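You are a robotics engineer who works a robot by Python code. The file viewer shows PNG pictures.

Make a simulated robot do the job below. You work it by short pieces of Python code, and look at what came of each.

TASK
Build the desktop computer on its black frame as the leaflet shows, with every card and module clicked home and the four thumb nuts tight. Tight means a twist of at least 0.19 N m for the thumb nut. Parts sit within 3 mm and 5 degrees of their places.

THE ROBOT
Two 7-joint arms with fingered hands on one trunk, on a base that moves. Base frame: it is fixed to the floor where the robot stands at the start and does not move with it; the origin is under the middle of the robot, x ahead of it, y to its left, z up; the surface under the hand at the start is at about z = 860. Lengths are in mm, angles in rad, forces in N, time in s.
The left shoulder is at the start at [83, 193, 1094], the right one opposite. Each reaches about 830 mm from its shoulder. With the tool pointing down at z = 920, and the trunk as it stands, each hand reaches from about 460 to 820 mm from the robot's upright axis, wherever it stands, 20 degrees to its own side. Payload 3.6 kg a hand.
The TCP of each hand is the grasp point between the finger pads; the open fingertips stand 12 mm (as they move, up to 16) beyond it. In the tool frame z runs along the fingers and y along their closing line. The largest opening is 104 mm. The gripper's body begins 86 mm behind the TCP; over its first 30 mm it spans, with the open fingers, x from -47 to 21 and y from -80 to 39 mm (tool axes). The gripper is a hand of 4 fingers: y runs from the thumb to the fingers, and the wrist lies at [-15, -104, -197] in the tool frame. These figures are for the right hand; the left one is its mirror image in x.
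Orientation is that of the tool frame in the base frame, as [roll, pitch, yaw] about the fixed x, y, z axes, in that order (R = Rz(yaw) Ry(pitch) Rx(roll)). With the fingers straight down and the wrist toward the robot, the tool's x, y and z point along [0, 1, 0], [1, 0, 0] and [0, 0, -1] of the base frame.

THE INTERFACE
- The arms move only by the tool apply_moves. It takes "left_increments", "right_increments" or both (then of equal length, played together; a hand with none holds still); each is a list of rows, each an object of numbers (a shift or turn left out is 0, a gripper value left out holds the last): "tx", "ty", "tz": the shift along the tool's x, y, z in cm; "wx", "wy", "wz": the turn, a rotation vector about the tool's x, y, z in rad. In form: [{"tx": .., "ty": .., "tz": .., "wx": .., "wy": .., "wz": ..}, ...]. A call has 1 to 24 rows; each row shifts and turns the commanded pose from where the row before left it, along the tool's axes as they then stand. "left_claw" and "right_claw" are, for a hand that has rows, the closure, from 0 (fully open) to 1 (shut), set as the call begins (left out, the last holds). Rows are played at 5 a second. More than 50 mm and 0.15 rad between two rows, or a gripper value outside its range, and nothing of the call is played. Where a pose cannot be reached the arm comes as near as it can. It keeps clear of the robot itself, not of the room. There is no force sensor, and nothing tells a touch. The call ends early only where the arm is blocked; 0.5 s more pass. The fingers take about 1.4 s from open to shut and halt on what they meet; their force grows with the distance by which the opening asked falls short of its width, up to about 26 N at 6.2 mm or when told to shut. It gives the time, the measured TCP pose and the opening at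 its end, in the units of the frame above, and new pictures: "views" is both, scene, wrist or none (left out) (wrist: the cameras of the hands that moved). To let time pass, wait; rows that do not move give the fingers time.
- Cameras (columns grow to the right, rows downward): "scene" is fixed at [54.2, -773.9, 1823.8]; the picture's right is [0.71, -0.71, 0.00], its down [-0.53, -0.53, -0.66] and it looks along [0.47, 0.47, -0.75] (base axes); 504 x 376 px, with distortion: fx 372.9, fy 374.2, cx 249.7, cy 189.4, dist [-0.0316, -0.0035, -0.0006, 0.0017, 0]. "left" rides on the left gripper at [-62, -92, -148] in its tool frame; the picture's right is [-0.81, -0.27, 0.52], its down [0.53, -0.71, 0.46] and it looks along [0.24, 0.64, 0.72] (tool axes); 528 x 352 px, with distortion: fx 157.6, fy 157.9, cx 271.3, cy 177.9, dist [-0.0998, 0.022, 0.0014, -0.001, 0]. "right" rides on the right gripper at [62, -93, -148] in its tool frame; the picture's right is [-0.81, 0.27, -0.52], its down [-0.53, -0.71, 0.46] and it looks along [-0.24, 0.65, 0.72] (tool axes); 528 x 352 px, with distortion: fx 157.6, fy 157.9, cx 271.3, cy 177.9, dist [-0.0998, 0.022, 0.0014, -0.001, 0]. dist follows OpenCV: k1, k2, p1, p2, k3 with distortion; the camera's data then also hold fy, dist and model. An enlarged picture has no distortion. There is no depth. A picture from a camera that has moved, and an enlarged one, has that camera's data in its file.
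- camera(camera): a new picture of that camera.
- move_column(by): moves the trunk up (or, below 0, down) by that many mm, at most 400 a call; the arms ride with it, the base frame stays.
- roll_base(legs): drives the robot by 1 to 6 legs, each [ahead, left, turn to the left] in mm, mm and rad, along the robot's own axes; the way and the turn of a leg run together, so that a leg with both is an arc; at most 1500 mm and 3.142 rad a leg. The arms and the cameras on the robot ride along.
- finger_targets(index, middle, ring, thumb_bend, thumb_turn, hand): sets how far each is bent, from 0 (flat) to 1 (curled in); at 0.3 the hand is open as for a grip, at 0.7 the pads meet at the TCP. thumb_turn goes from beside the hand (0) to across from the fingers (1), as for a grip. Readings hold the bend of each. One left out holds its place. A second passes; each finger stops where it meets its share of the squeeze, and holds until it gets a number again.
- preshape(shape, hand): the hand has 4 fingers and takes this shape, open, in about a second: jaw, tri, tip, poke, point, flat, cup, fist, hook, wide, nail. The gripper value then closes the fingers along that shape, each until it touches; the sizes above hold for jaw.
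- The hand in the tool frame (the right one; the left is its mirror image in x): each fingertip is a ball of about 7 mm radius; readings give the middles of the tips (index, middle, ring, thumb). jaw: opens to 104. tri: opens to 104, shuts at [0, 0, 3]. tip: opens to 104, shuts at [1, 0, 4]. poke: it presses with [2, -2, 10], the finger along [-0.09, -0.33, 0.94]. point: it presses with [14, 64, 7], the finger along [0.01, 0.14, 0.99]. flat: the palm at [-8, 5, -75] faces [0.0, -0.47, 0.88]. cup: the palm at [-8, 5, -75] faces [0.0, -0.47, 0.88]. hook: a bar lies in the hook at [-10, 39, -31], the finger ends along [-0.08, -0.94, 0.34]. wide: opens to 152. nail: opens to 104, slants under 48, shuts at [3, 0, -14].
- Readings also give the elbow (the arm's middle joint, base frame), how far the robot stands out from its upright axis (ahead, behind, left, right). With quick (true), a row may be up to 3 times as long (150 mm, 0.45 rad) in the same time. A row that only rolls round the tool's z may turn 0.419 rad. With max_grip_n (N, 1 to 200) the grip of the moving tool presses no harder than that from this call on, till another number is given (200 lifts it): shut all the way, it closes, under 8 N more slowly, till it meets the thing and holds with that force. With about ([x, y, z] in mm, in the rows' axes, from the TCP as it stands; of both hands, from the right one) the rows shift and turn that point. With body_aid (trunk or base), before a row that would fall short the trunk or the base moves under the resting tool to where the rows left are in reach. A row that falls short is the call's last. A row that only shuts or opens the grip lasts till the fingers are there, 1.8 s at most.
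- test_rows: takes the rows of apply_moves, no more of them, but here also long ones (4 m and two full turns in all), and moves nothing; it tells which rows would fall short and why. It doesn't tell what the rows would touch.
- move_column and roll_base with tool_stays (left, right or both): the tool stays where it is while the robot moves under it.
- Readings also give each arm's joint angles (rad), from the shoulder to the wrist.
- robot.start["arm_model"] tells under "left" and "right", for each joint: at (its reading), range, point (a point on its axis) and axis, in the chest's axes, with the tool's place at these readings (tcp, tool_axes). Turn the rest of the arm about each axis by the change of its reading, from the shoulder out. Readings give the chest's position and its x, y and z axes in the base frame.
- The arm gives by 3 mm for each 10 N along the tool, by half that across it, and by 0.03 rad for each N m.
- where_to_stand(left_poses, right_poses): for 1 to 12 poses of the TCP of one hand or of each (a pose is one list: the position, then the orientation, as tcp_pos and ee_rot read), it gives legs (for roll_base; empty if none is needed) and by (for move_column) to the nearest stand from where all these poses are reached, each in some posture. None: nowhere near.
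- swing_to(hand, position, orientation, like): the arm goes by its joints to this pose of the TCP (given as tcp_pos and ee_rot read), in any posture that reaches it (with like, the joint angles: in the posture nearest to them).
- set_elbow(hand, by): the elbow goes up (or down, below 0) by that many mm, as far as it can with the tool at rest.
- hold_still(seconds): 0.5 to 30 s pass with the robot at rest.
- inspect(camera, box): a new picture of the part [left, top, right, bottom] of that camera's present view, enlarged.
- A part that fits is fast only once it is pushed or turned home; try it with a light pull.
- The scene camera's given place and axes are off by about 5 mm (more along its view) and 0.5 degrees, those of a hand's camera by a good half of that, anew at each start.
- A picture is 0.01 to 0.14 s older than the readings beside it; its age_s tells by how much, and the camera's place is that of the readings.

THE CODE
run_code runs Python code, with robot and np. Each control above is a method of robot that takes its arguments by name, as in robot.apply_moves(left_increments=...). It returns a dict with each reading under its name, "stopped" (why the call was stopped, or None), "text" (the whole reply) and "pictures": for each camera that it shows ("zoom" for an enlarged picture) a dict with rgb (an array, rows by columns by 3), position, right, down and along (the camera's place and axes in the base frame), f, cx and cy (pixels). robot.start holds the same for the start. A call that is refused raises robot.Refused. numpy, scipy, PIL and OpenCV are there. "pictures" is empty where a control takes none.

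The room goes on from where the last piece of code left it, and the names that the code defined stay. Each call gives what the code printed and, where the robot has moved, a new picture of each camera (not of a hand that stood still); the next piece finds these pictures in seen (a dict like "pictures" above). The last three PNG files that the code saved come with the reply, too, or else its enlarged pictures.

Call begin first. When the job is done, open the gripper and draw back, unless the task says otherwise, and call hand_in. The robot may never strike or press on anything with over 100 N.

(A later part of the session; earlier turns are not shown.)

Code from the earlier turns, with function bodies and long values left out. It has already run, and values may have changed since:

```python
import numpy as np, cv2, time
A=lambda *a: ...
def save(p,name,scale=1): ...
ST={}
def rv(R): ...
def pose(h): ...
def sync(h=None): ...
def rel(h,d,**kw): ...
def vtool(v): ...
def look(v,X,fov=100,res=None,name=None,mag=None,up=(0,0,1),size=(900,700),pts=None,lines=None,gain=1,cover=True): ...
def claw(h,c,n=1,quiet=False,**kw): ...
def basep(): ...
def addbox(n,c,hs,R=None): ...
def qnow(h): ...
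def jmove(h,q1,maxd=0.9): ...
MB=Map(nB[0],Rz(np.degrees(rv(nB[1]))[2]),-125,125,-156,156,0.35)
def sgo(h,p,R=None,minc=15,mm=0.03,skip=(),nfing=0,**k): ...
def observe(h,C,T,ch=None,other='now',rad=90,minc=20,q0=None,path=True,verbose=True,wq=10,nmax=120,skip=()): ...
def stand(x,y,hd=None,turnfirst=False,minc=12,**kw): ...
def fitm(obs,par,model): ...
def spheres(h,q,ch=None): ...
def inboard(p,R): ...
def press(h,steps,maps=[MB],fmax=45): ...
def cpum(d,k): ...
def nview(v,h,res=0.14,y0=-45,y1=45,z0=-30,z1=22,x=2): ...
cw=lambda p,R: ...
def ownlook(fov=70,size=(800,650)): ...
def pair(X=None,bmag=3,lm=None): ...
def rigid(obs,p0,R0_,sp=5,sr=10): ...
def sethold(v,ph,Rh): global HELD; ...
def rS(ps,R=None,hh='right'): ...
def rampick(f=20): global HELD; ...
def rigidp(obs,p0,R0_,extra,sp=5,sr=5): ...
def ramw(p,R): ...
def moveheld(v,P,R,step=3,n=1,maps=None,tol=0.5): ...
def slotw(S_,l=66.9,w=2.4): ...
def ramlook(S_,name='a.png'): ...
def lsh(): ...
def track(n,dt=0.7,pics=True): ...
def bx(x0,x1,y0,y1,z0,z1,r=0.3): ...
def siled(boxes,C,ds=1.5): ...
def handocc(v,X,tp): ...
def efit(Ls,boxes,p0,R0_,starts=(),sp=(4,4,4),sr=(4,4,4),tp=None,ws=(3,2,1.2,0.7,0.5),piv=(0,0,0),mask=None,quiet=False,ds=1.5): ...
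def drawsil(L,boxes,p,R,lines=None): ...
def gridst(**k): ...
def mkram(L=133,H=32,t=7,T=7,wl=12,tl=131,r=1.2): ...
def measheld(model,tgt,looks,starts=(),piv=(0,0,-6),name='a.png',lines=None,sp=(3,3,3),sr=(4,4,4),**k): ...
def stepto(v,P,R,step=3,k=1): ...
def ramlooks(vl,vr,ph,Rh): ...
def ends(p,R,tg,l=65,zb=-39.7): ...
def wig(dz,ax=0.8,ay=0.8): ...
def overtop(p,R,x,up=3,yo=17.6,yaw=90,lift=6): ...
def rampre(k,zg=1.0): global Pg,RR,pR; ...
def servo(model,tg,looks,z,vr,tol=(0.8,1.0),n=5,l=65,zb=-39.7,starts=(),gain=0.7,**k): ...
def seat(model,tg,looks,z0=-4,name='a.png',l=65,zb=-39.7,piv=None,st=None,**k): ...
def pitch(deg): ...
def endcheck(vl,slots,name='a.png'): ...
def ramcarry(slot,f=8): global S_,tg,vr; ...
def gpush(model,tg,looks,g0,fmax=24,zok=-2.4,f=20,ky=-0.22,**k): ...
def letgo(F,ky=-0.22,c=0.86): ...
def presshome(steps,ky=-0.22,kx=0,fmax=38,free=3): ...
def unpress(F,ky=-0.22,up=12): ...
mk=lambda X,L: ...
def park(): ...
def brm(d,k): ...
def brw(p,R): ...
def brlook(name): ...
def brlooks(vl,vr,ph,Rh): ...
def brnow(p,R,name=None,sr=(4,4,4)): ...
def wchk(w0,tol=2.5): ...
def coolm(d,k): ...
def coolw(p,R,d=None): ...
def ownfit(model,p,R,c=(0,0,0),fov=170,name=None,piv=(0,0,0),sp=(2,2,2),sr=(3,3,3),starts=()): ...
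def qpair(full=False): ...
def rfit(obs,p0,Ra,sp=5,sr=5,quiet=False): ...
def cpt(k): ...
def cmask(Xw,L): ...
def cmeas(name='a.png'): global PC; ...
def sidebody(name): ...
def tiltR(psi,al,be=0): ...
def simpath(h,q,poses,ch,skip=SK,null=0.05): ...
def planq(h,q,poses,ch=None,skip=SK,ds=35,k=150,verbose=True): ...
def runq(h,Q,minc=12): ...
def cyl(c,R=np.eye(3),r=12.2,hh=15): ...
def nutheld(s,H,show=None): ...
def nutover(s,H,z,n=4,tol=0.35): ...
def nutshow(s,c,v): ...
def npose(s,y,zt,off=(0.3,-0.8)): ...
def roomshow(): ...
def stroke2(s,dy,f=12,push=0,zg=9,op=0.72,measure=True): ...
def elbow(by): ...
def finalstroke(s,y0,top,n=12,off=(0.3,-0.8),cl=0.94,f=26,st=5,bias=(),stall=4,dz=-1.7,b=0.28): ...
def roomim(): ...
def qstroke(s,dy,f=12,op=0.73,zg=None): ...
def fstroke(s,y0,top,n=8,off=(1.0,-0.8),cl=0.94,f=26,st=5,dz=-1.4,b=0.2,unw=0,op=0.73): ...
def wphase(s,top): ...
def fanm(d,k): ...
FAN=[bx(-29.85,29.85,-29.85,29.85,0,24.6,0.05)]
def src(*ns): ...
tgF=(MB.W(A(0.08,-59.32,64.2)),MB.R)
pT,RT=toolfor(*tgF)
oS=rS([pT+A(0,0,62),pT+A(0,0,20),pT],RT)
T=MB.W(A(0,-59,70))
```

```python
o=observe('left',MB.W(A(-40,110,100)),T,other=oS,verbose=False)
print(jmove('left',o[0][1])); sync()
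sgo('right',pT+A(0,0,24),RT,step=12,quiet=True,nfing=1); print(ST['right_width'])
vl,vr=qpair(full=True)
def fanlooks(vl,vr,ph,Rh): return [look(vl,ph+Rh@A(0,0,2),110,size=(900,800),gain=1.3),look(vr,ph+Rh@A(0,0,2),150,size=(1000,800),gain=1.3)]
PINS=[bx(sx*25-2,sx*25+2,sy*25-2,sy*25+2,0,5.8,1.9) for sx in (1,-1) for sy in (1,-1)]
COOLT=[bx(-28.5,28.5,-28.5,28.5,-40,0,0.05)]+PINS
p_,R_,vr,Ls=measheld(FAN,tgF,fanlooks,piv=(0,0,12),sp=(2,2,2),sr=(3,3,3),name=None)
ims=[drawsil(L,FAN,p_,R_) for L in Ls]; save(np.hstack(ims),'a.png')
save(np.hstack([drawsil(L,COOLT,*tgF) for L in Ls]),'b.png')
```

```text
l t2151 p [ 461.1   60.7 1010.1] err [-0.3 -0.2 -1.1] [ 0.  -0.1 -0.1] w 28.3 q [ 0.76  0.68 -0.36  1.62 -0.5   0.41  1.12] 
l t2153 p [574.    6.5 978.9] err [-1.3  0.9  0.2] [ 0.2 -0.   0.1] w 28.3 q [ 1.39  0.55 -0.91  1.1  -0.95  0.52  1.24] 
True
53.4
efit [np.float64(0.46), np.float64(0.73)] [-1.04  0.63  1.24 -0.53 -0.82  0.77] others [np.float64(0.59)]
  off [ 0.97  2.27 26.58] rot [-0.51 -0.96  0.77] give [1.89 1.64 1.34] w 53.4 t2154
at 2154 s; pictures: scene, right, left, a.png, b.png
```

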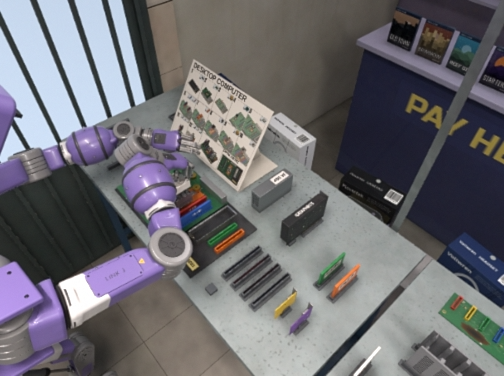

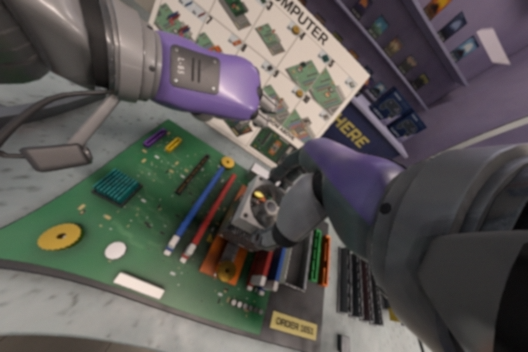

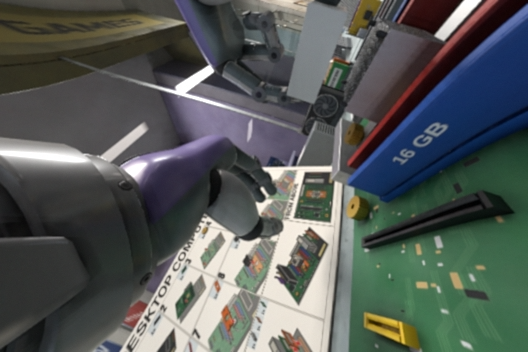

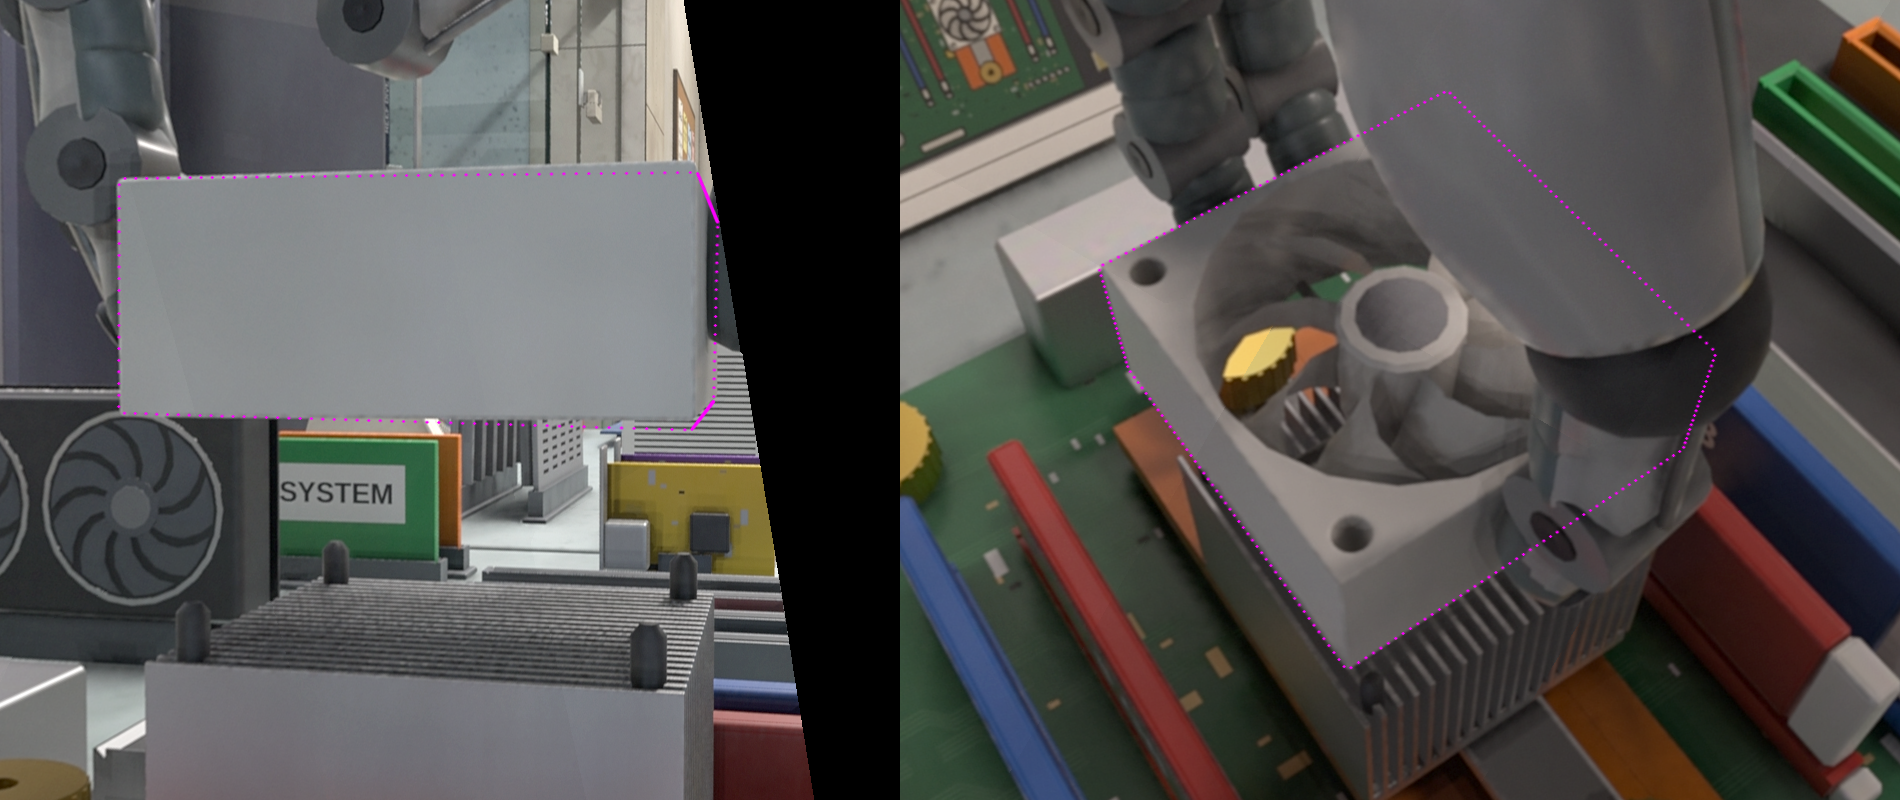

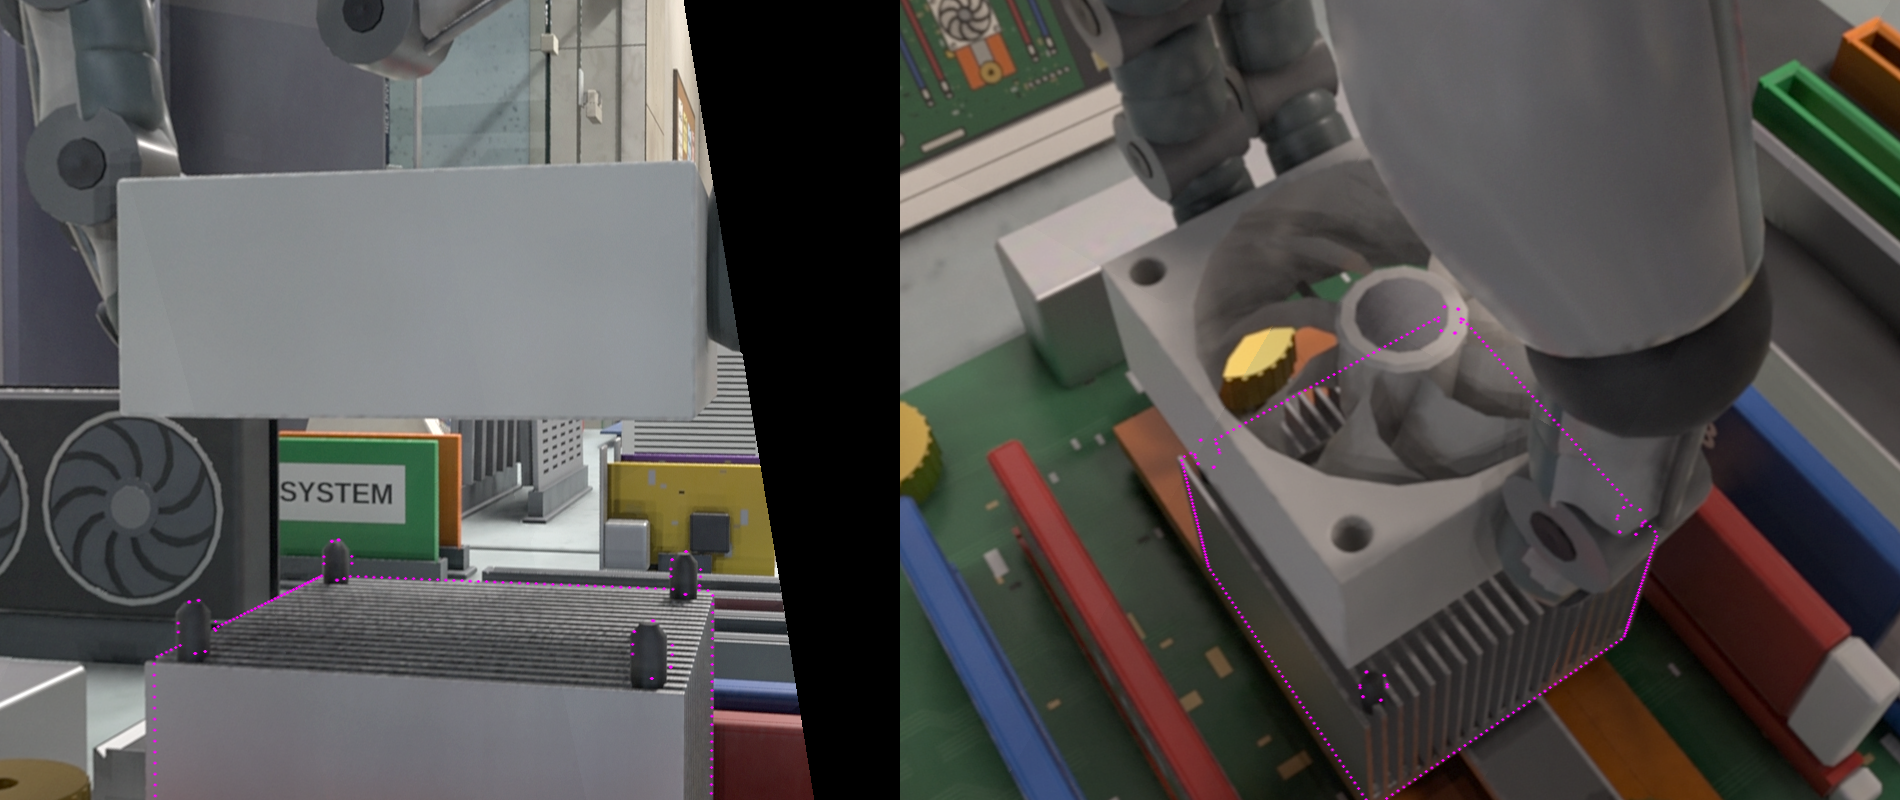

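```python
a=29.85;H=24.6;L0,L1=Ls
obs=[(L0.o(119,180),(a,a,H)),(L0.o(694,161),(-a,a,H)),(L0.o(121,414),(a,a,0)),(L0.o(692,416),(-a,a,0)),(L1.o(202,266),(a,a,H)),(L1.o(439,582),(-a,a,H)),(L1.o(450,667),(-a,a,0)),(L1.o(247,270),(25,25,H)),(L1.o(452,533),(-25,25,H)),(L1.o(502,315),(0,0,H))]
p_,R_=rfit(obs,p_,R_); print(tgF[1].T@(p_-tgF[0]),np.degrees(rv(tgF[1].T@R_)))
p_,R_=efit(Ls,FAN,p_,R_,tp=vtool(vr),piv=(0,0,12),sp=(1,1,1),sr=(1.5,1.5,1.5),ws=(1,0.7,0.5)); print(tgF[1].T@(p_-tgF[0]),np.degrees(rv(tgF[1].T@R_)))
sethold(vr,p_,R_)
stepto(vr,tgF[0]+A(0,0,10),tgF[1],step=4)
p_,R_,vr,Ls=measheld(FAN,tgF,fanlooks,starts=gridst(ry=(-1,0,1),z=(-.7,.7)),piv=(0,0,12),sp=(1.5,1.5,1.5),sr=(2,2,2),name='a.png',ws=(1.5,1,0.7,0.5))
```

```text
rfit res [0.06 0.11 0.08 0.34 0.23 0.19 0.76 0.34 0.06 0.95] sd [0.17 0.35 0.42 0.83 0.21 0.25]
[ 0.526  2.563 26.239] [1.012 0.342 0.549]
efit [np.float64(0.58), np.float64(0.72)] [ 0.2   0.03  0.47 -1.06 -0.51  0.11] others [np.float64(0.65)]
[ 0.837  2.367 26.706] [-0.044 -0.174  0.661]
efit [np.float64(0.76), np.float64(0.74)] [-0.08  0.07  0.19 -0.65  0.2  -0.16] others [np.float64(0.75), np.float64(0.75), np.float64(0.75), np.float64(0.75), np.float64(0.75), np.float64(0.75)]
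  off [ 0.43 -0.26  8.77] rot [-0.63  0.09 -0.02] give [ 2.38  1.42 -0.08] w 53.4 t2156
at 2155 s; pictures: scene, right, a.png
```

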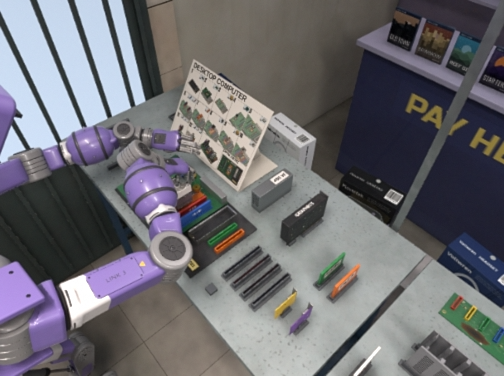

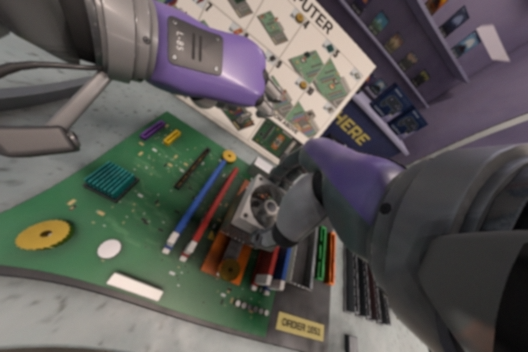

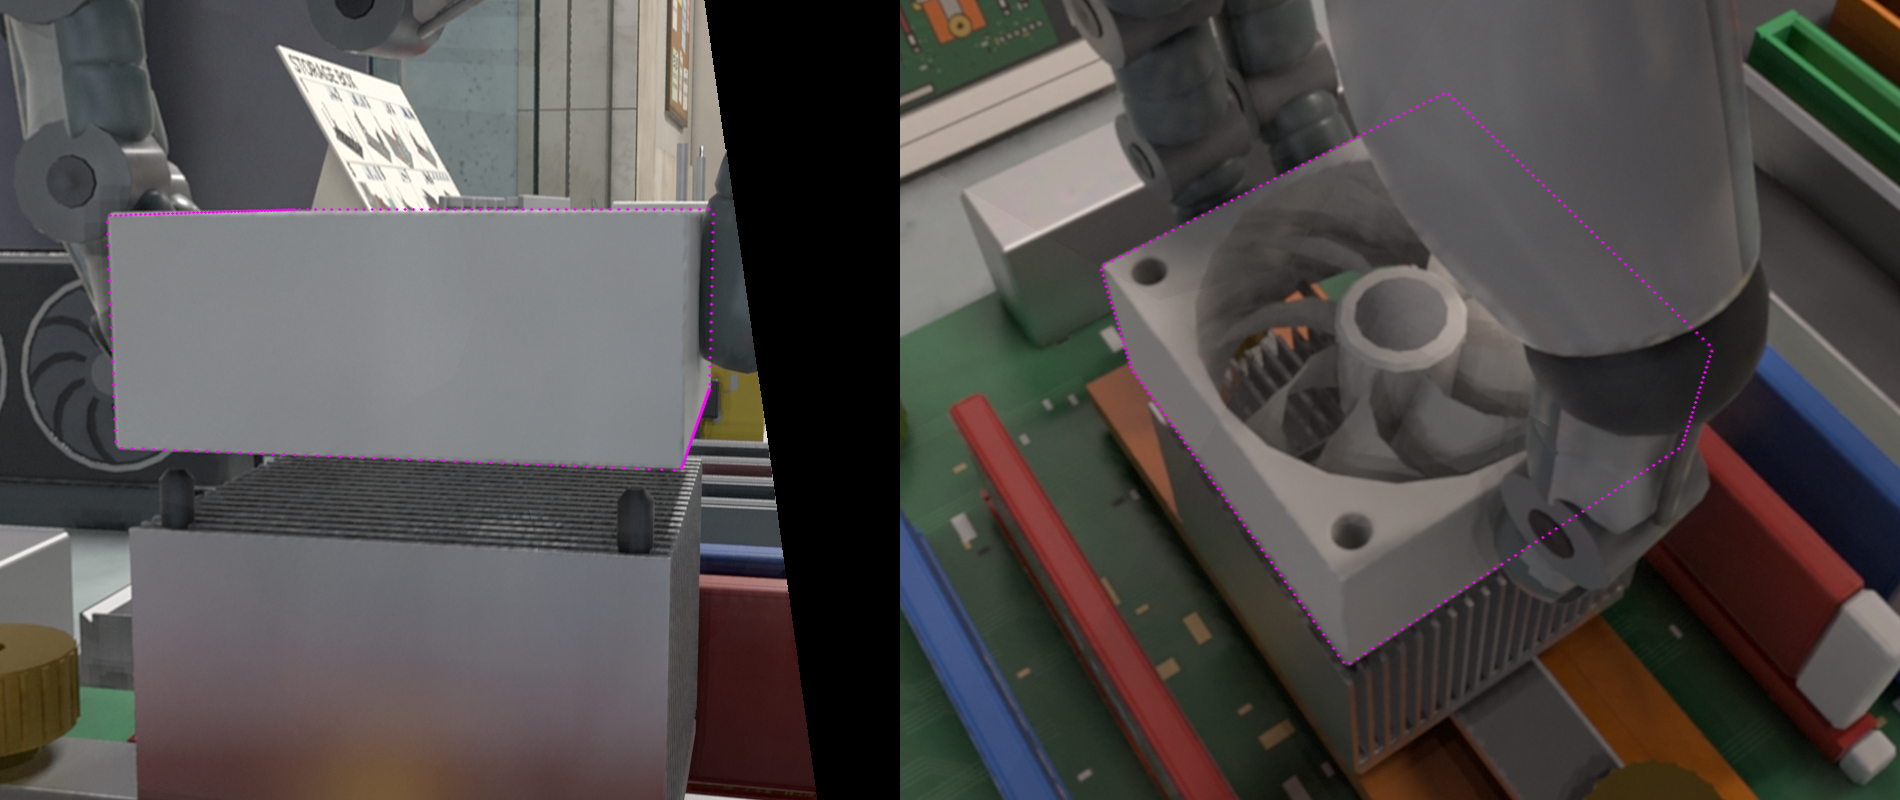

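```python
kwF=dict(starts=gridst(z=(-1,1)),piv=(0,0,12),sp=(1.5,1.5,2),sr=(2,2,2),name='a.png',ws=(1.5,1,0.7,0.5),quiet=True)
rel('right',MB.R@A(-0.4,0.15,-5),step=2.5,quiet=True)
p_,R_,vr,Ls=measheld(FAN,tgF,fanlooks,**kwF)
```

```text
off [ 0.4  -0.05  4.59] rot [-0.61  0.32 -0.05] give [2.85 1.35 0.59] w 53.4 t2156
at 2156 s; pictures: scene, right, a.png
```

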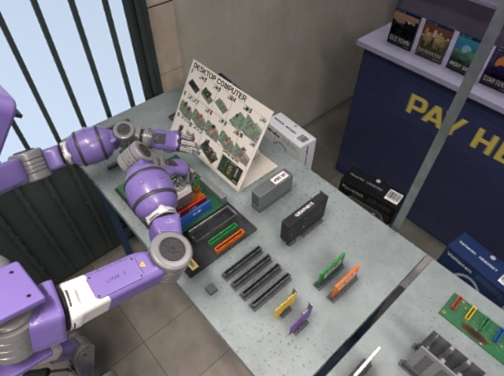

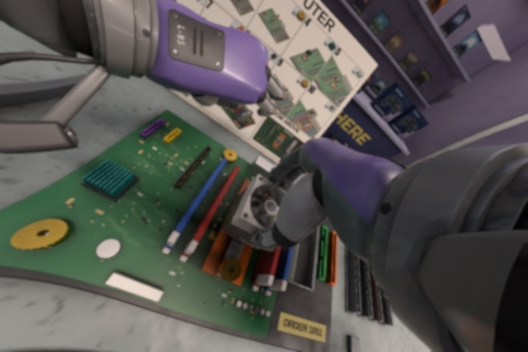

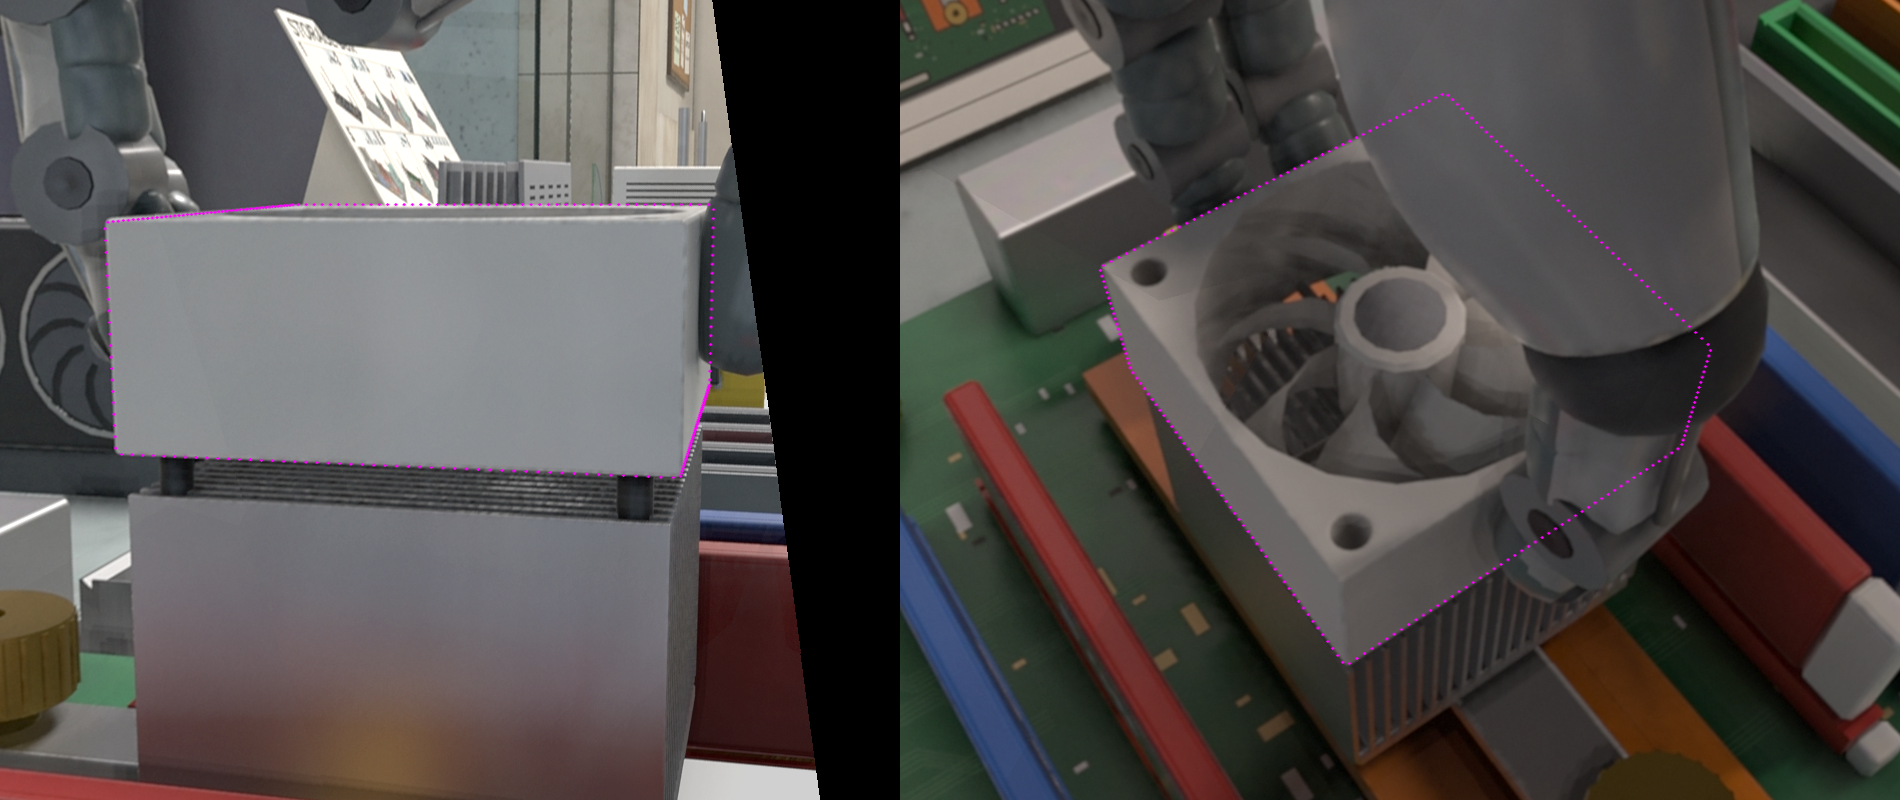

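```python
rel('right',MB.R@A(-0.4,0,-4.5),step=2.3,quiet=True)
p_,R_,vr,Ls=measheld(FAN,tgF,fanlooks,**kwF)
rel('right',MB.R@A(-0.5,0,-2.5),step=2.3,quiet=True)
p_,R_,vr,Ls=measheld(FAN,tgF,fanlooks,**kwF)
```

```text
off [-0.25  0.04  0.27] rot [-0.26  0.59 -0.22] give [2.38 1.51 1.33] w 47.1 t2158
  off [0.18 0.33 0.12] rot [-0.23  0.16 -0.26] give [3.43 1.68 3.09] w 47.1 t2158
at 2158 s; pictures: scene, right, a.png
```

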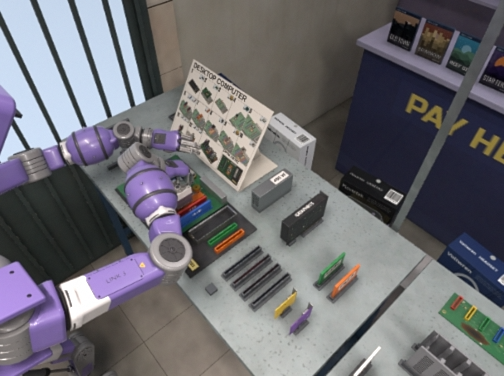

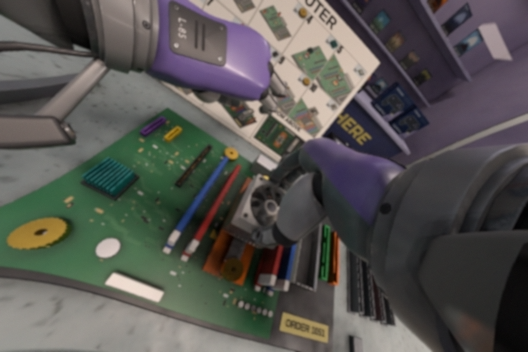

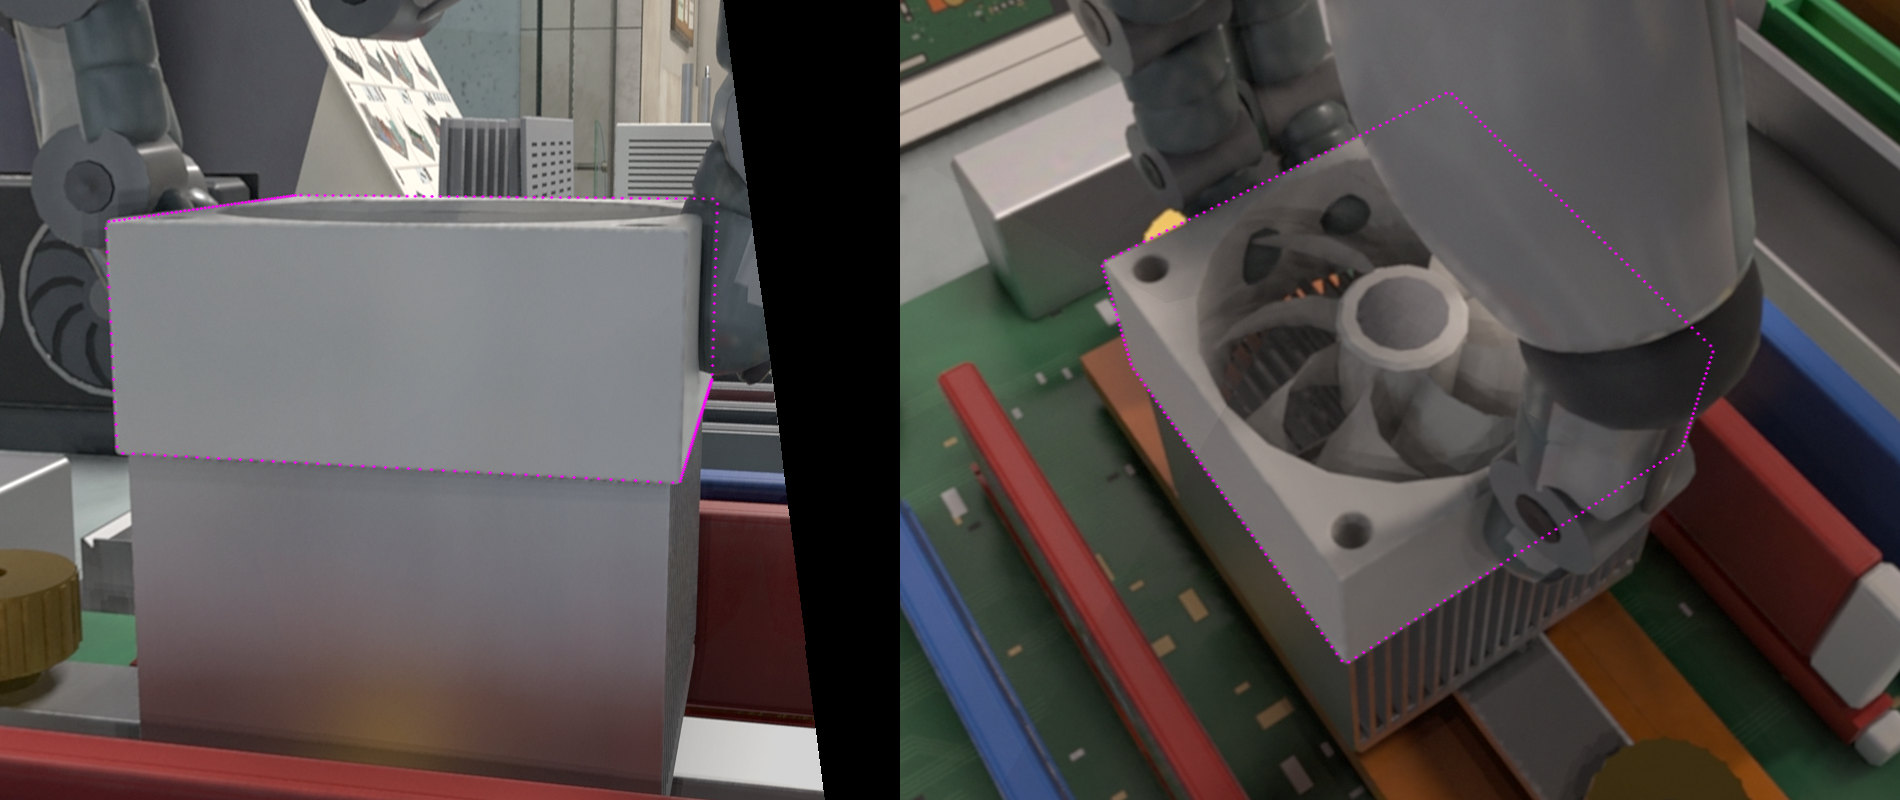

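```python
rel('right',MB.R@A(0.3,0,2.2),step=2.3,quiet=True)
claw('right',0.3,n=3,max_grip_n=200,quiet=True); print(ST['right_width'])
rel('right',(0,0,35),step=8,quiet=True)
vl,vr=qpair(); Ls=fanlooks(vl,vr,*tgF)
pF,RF=efit(Ls,FAN,tgF[0],tgF[1],tp=vtool(vr),piv=(0,0,12),sp=(1,1,1),sr=(1.5,1.5,1.5),ws=(1.5,1,0.7,0.5)); print(tgF[1].T@(pF-tgF[0]),np.degrees(rv(tgF[1].T@RF)))
save(np.hstack([drawsil(L,FAN,pF,RF) for L in Ls]),'a.png')
```

```text
73.2
efit [np.float64(0.74), np.float64(0.76)] [ 0.1   0.29  0.14 -0.27  0.06 -0.13] others [np.float64(0.75)]
[0.093 0.235 0.141] [-0.27   0.055 -0.128]
at 2162 s; pictures: scene, right, a.png
```

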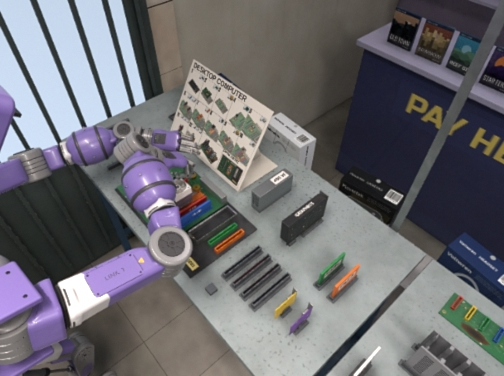

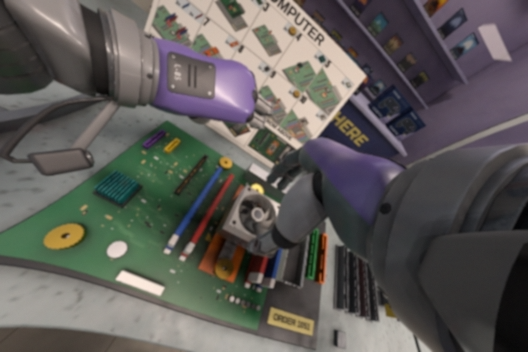

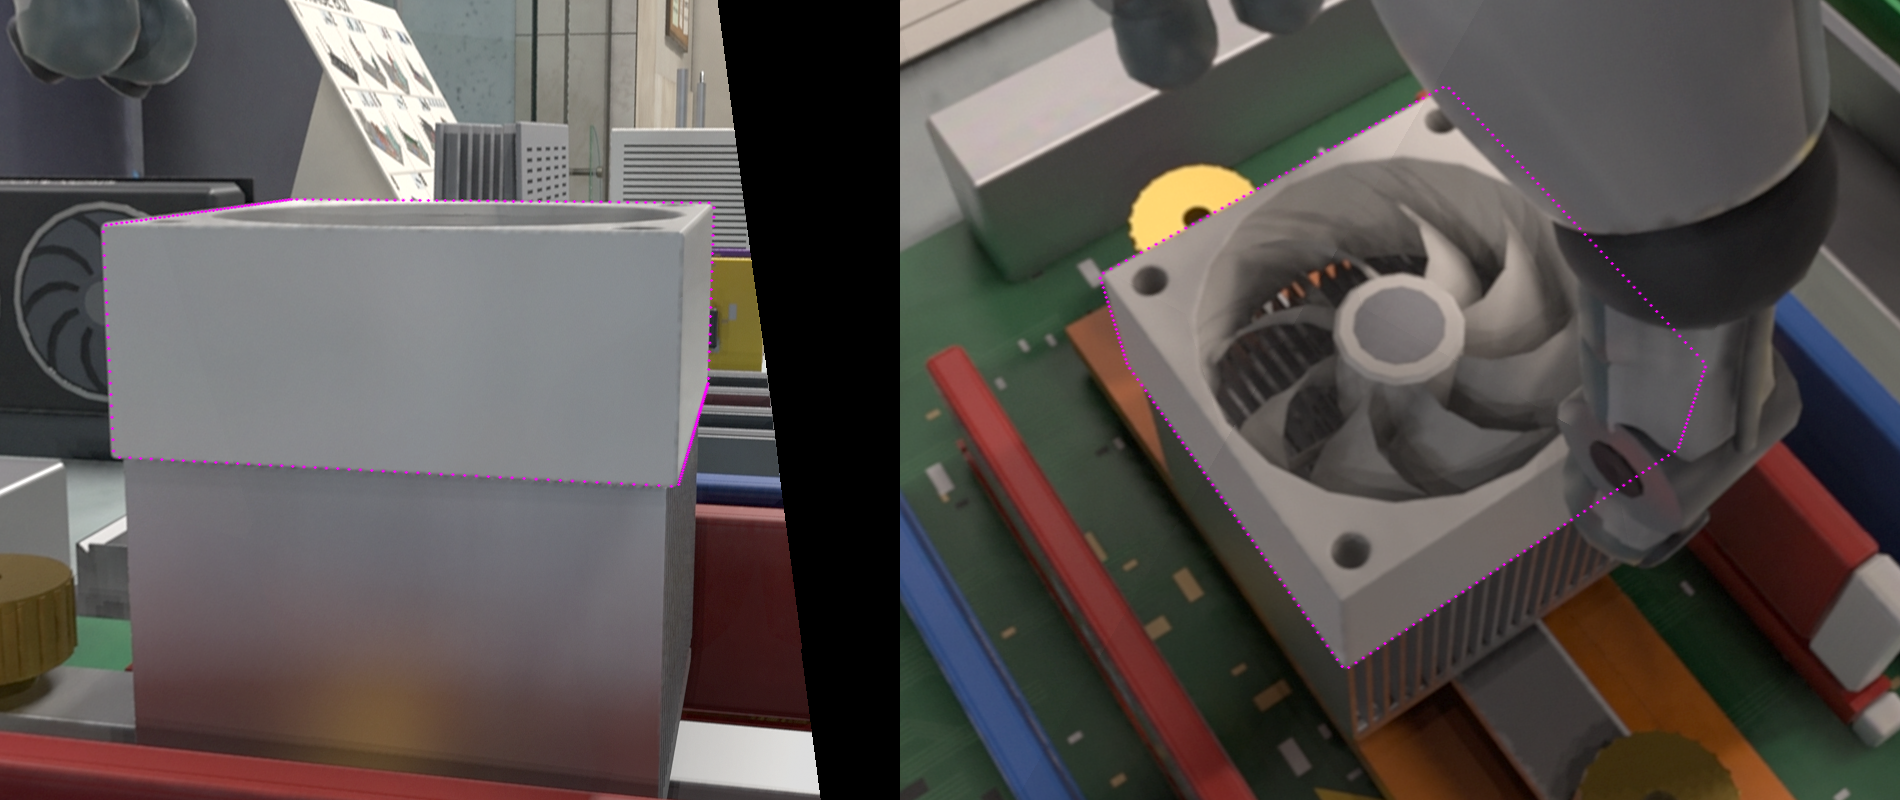

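```python
addbox('cool2',MB.W(A(0,-59.3,50)),(31,31,40),MB.R)
oS=spheres('right',qnow('right'))
for C in [(-20,100,120),(-40,150,110)]:
    o=observe('left',MB.W(A(*C)),MB.W(A(65,100,8)),other=oS)
vl,vr=qpair(full=True)
Ls=[look(vl,MB.W(A(60,90,8)),160,size=(1000,800),gain=1.3),look(vr,MB.W(A(60,90,8)),160,size=(900,800),gain=1.3)]
save(np.hstack([L.im for L in Ls]),'a.png'); print([MB.R.T@(v.P[0]-MB.p) for v in (vl,vr)])
```

```text
1176 cands
sc-5 q [ 1.77  0.6  -1.61  1.08 -0.64  0.12  1.45] tcp [610.  42. 972.] z [ 0.72 -0.01 -0.69] cam [ 431.   83. 1000.] clr 48 low path 48 low m0.63
sc-4 q [ 1.74  0.56 -1.49  1.11 -1.41  0.32  1.77] tcp [601.  19. 964.] z [ 0.77  0.08 -0.64] cam [ 431.   83. 1000.] clr 44 other path 36 other m0.66
sc-3 q [ 1.86  0.58 -1.77  1.09 -0.27  0.12  1.04] tcp [607.  32. 975.] z [ 0.75  0.01 -0.66] cam [ 431.   83. 1000.] clr 52 low path 35 other m0.64
1865 cands
sc-15 q [ 1.36  0.67 -0.89  1.21 -0.8   0.3   1.06] tcp [ 590.   81. 1013.] z [ 0.88 -0.09 -0.47] cam [414. 134. 990.] clr 65 low path 54 low m0.76
sc-15 q [ 1.33  0.6  -0.78  1.05 -0.63  0.49  1.1 ] tcp [ 589.   76. 1007.] z [ 0.8  -0.28 -0.52] cam [414. 134. 990.] clr 65 low path 53 low m0.60
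sc-14 q [ 1.48  0.68 -1.09  1.29 -1.31  0.45  1.13] tcp [569.  32. 984.] z [ 0.91 -0.06 -0.42] cam [414. 134. 990.] clr 48 other path 45 other m0.84
[array([-37.724, 107.301,  97.684]), array([-92.195,   5.463, 265.365])]
at 2162 s; pictures: a.png
```

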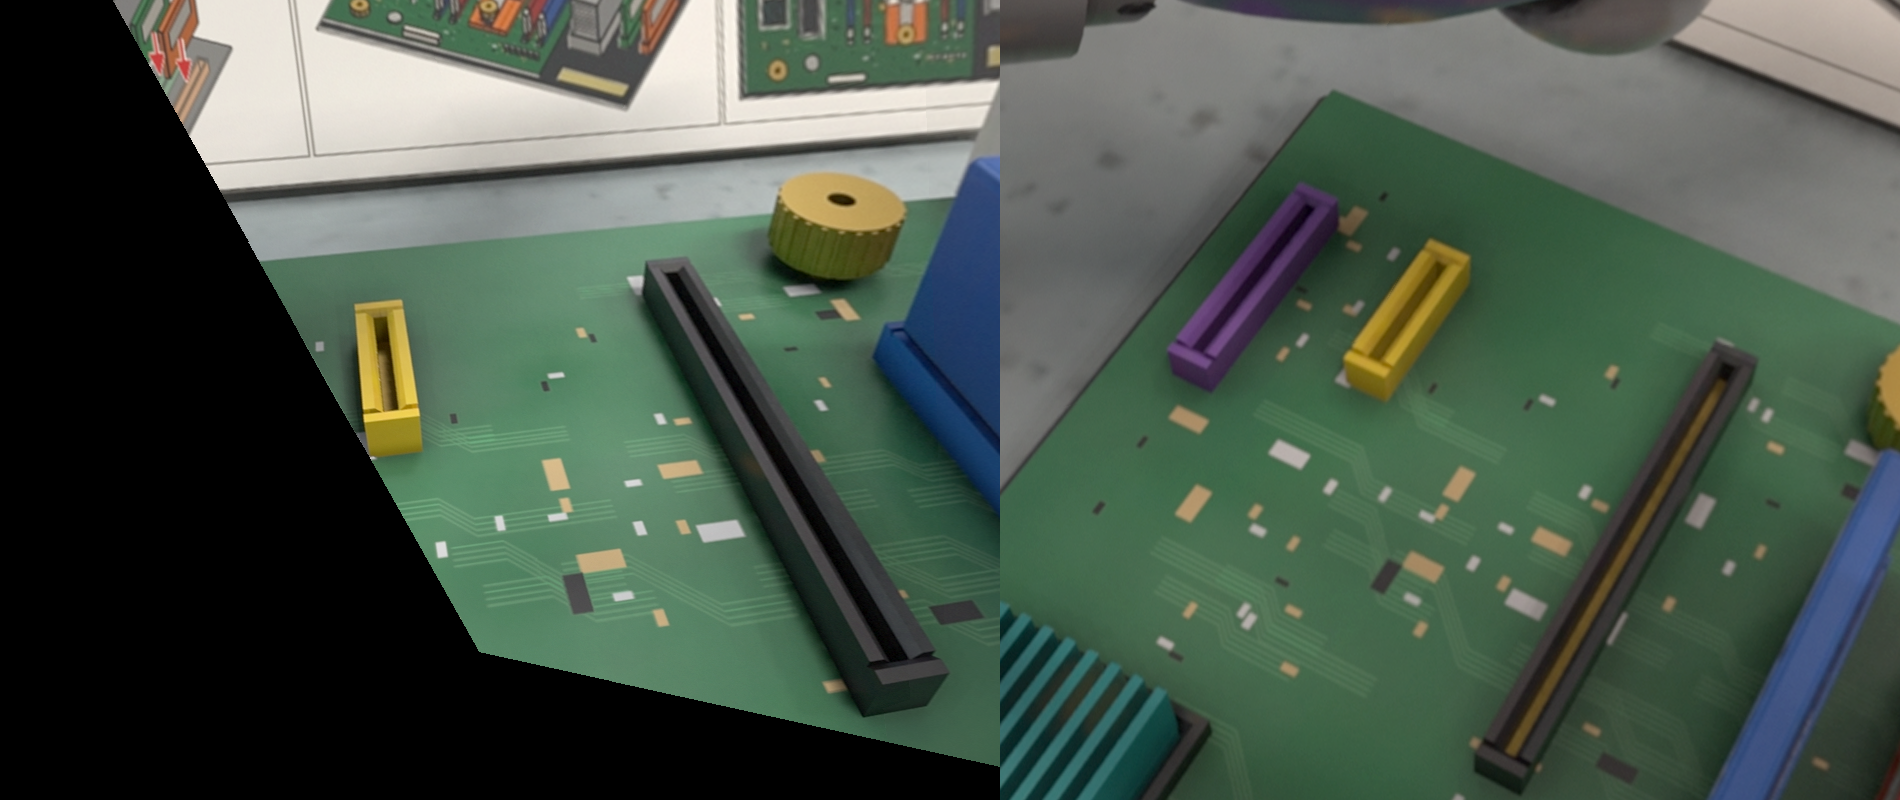

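```python
vl1,vr1,Ls1=vl,vr,Ls
o=observe('left',MB.W(A(-5,165,100)),MB.W(A(65,110,8)),other=oS)
print(jmove('left',o[0][1])); sync()
vl,vr=qpair(full=True); vl2=vl
Ls2=[look(vl,MB.W(A(68,121,8)),80,size=(950,800),gain=1.3),look(vl,MB.W(A(48,50,8)),120,size=(950,800),gain=1.3)]
save(np.hstack([L.im for L in Ls2]),'a.png'); print(MB.R.T@(vl.P[0]-MB.p))
```

```text
1340 cands
sc-17 q [ 1.49  0.54 -0.99  1.01 -1.19  0.57  0.86] tcp [605.  44. 974.] z [ 0.91 -0.06 -0.42] cam [450. 147. 980.] clr 55 low path 50 other m0.56
sc-16 q [ 1.54  0.57 -1.11  1.01 -1.01  0.52  0.81] tcp [606.  46. 977.] z [ 0.91 -0.06 -0.42] cam [450. 147. 980.] clr 55 low path 50 other m0.56
sc-16 q [ 1.55  0.59 -1.16  1.05 -1.05  0.44  0.81] tcp [608.  49. 979.] z [ 0.93 -0.02 -0.38] cam [450. 147. 980.] clr 55 low path 50 other m0.60
l t2163 p [605.5  43.7 972.6] err [ 0.9 -0.7 -1.5] [ 0.   0.1 -0.4] w 28.3 q [ 1.49  0.54 -0.99  1.   -1.18  0.58  0.85] 
True
[ -1.145 165.387  95.924]
at 2163 s; pictures: scene, left, a.png
```

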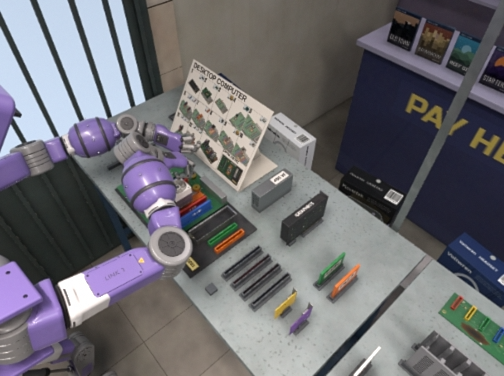

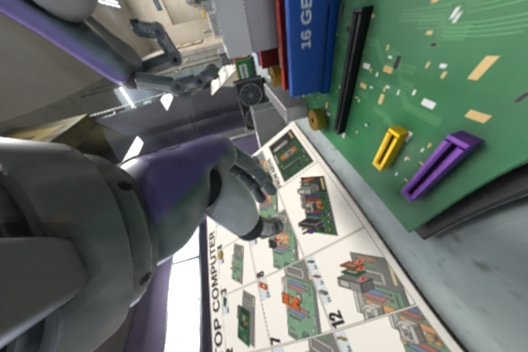

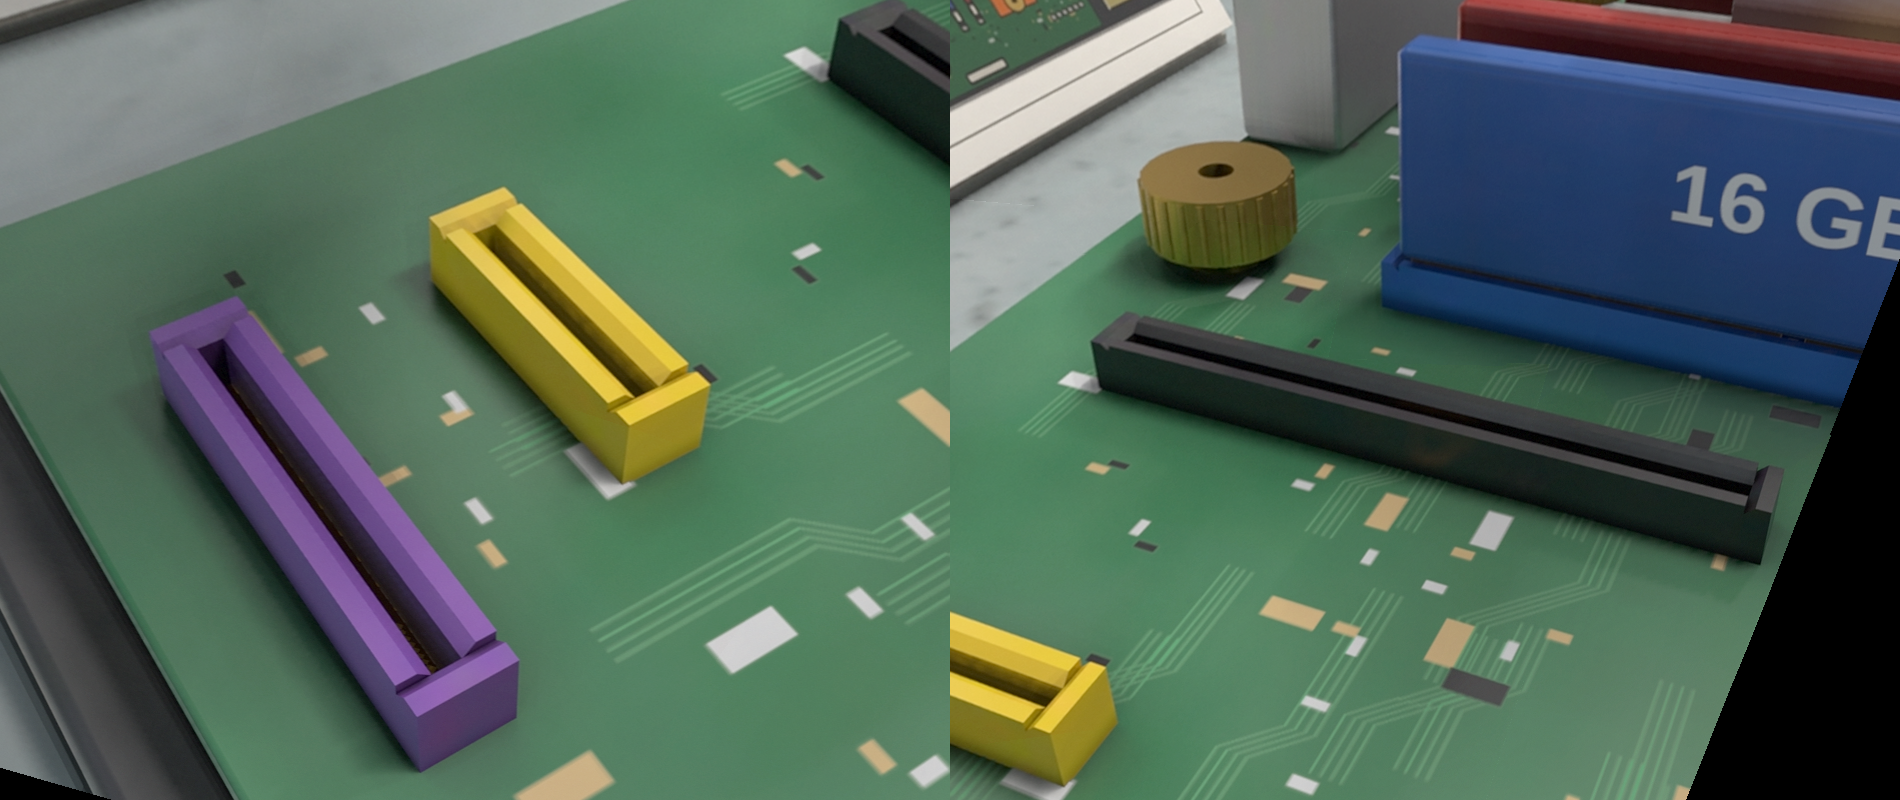

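```python
def slotm(d,k):
    s,e,sd,t=k; return MB.W(A(d[s+('x1' if e else 'x0')],d[s+'y']+sd*d['w']/2,t*d['H']))
La,Lb=Ls2; Lc,Ld=Ls1
obs=[(La.o(150,332),('p',1,1,1)),(La.o(238,297),('p',1,-1,1)),(La.o(417,714),('p',0,1,1)),(La.o(518,659),('p',0,-1,1)),(La.o(421,771),('p',0,1,0)),(La.o(517,716),('p',0,-1,0)),(La.o(163,398),('p',1,1,0)),
(La.o(429,217),('y',1,1,1)),(La.o(507,187),('y',1,-1,1)),(La.o(431,283),('y',1,1,0)),(La.o(627,425),('y',0,1,1)),(La.o(710,383),('y',0,-1,1)),(La.o(623,484),('y',0,1,0)),(La.o(701,443),('y',0,-1,0)),
(Lb.o(141,341),('k',1,1,1)),(Lb.o(179,311),('k',1,-1,1)),(Lb.o(151,389),('k',1,1,0)),(Lb.o(822,513),('k',0,1,1)),(Lb.o(834,469),('k',0,-1,1)),(Lb.o(811,563),('k',0,1,0)),
(Lc.o(354,304),('y',1,1,1)),(Lc.o(402,299),('y',1,-1,1)),(Lc.o(364,421),('y',0,1,1)),(Lc.o(419,416),('y',0,-1,1)),(Lc.o(371,457),('y',0,1,0)),(Lc.o(422,451),('y',0,-1,0)),
(Lc.o(644,261),('k',1,1,1)),(Lc.o(687,257),('k',1,-1,1)),(Lc.o(877,683),('k',0,1,1)),(Lc.o(948,673),('k',0,-1,1)),(Lc.o(865,717),('k',0,1,0)),(Lc.o(927,705),('k',0,-1,0)),
(Ld.o(300,183),('p',1,1,1)),(Ld.o(338,199),('p',1,-1,1)),(Ld.o(169,351),('p',0,1,1)),(Ld.o(211,369),('p',0,-1,1)),(Ld.o(431,239),('y',1,1,1)),(Ld.o(470,255),('y',1,-1,1)),(Ld.o(344,357),('y',0,1,1)),(Ld.o(386,376),('y',0,-1,1)),(Ld.o(716,340),('k',1,1,1)),(Ld.o(757,357),('k',1,-1,1)),(Ld.o(476,751),('k',0,1,1)),(Ld.o(526,772),('k',0,-1,1))]
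dS=fitm(obs,dict(px0=(44.7,3),px1=(90,3),py=(136,3),yx0=(58.5,3),yx1=(90,3),yy=(107.1,3),kx0=(4,3),kx1=(94.5,3),ky=(50.1,3),w=(8,2),H=(8,2)),slotm)
# mouth details
f=lambda L,u,v,z:(MB.R.T@(L.onz(u,v,MB.p[2]+z)-MB.p)).round(2)
print([f(La,*q,dS['H']) for q in [(404,693),(500,642),(397,686),(417,676),(476,643),(495,633),(177,347),(233,322),(156,340),(245,307)]])
print([f(La,*q,dS['H']-1.5) for q in [(198,346),(222,338),(429,679),(461,657)]])
```

```text
px0=45.00(0.12) px1=90.58(0.16) py=136.13(0.09) yx0=58.97(0.11) yx1=90.75(0.15) yy=107.18(0.07) kx0=3.95(0.10) kx1=95.37(0.14) ky=50.24(0.09) w=8.65(0.09) H=7.57(0.09) | res [0.16 0.17 0.11 0.21 0.21 0.28 0.63 0.12 0.2  0.63 0.18 0.1  0.11 0.09 0.11 0.14 0.25 0.18 0.08 0.15 0.23 0.14 0.21 0.22 0.26 0.36 0.3  0.11 0.5  0.23 0.3
 0.18 0.2  0.14 0.57 0.83 0.38 0.15 0.17 0.3  0.5  0.09 0.37 0.84]
[array([ 47.05, 140.4 ,   7.57]), array([ 46.94, 132.31,   7.57]), array([ 47.81, 140.53,   7.57]), array([ 47.75, 138.9 ,   7.57]), array([ 47.82, 133.84,   7.57]), array([ 47.79, 132.19,   7.57]), array([ 87.73, 139.32,   7.57]), array([ 87.94, 133.79,   7.57]), array([ 89.53, 140.51,   7.57]), array([ 89.11, 132.02,   7.57])]
[array([ 88.34, 137.25,   6.07]), array([ 88.11, 135.  ,   6.07]), array([ 47.89, 137.85,   6.07]), array([ 48.22, 134.89,   6.07])]
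at 2163 s; pictures: none, as the robot has not moved
```

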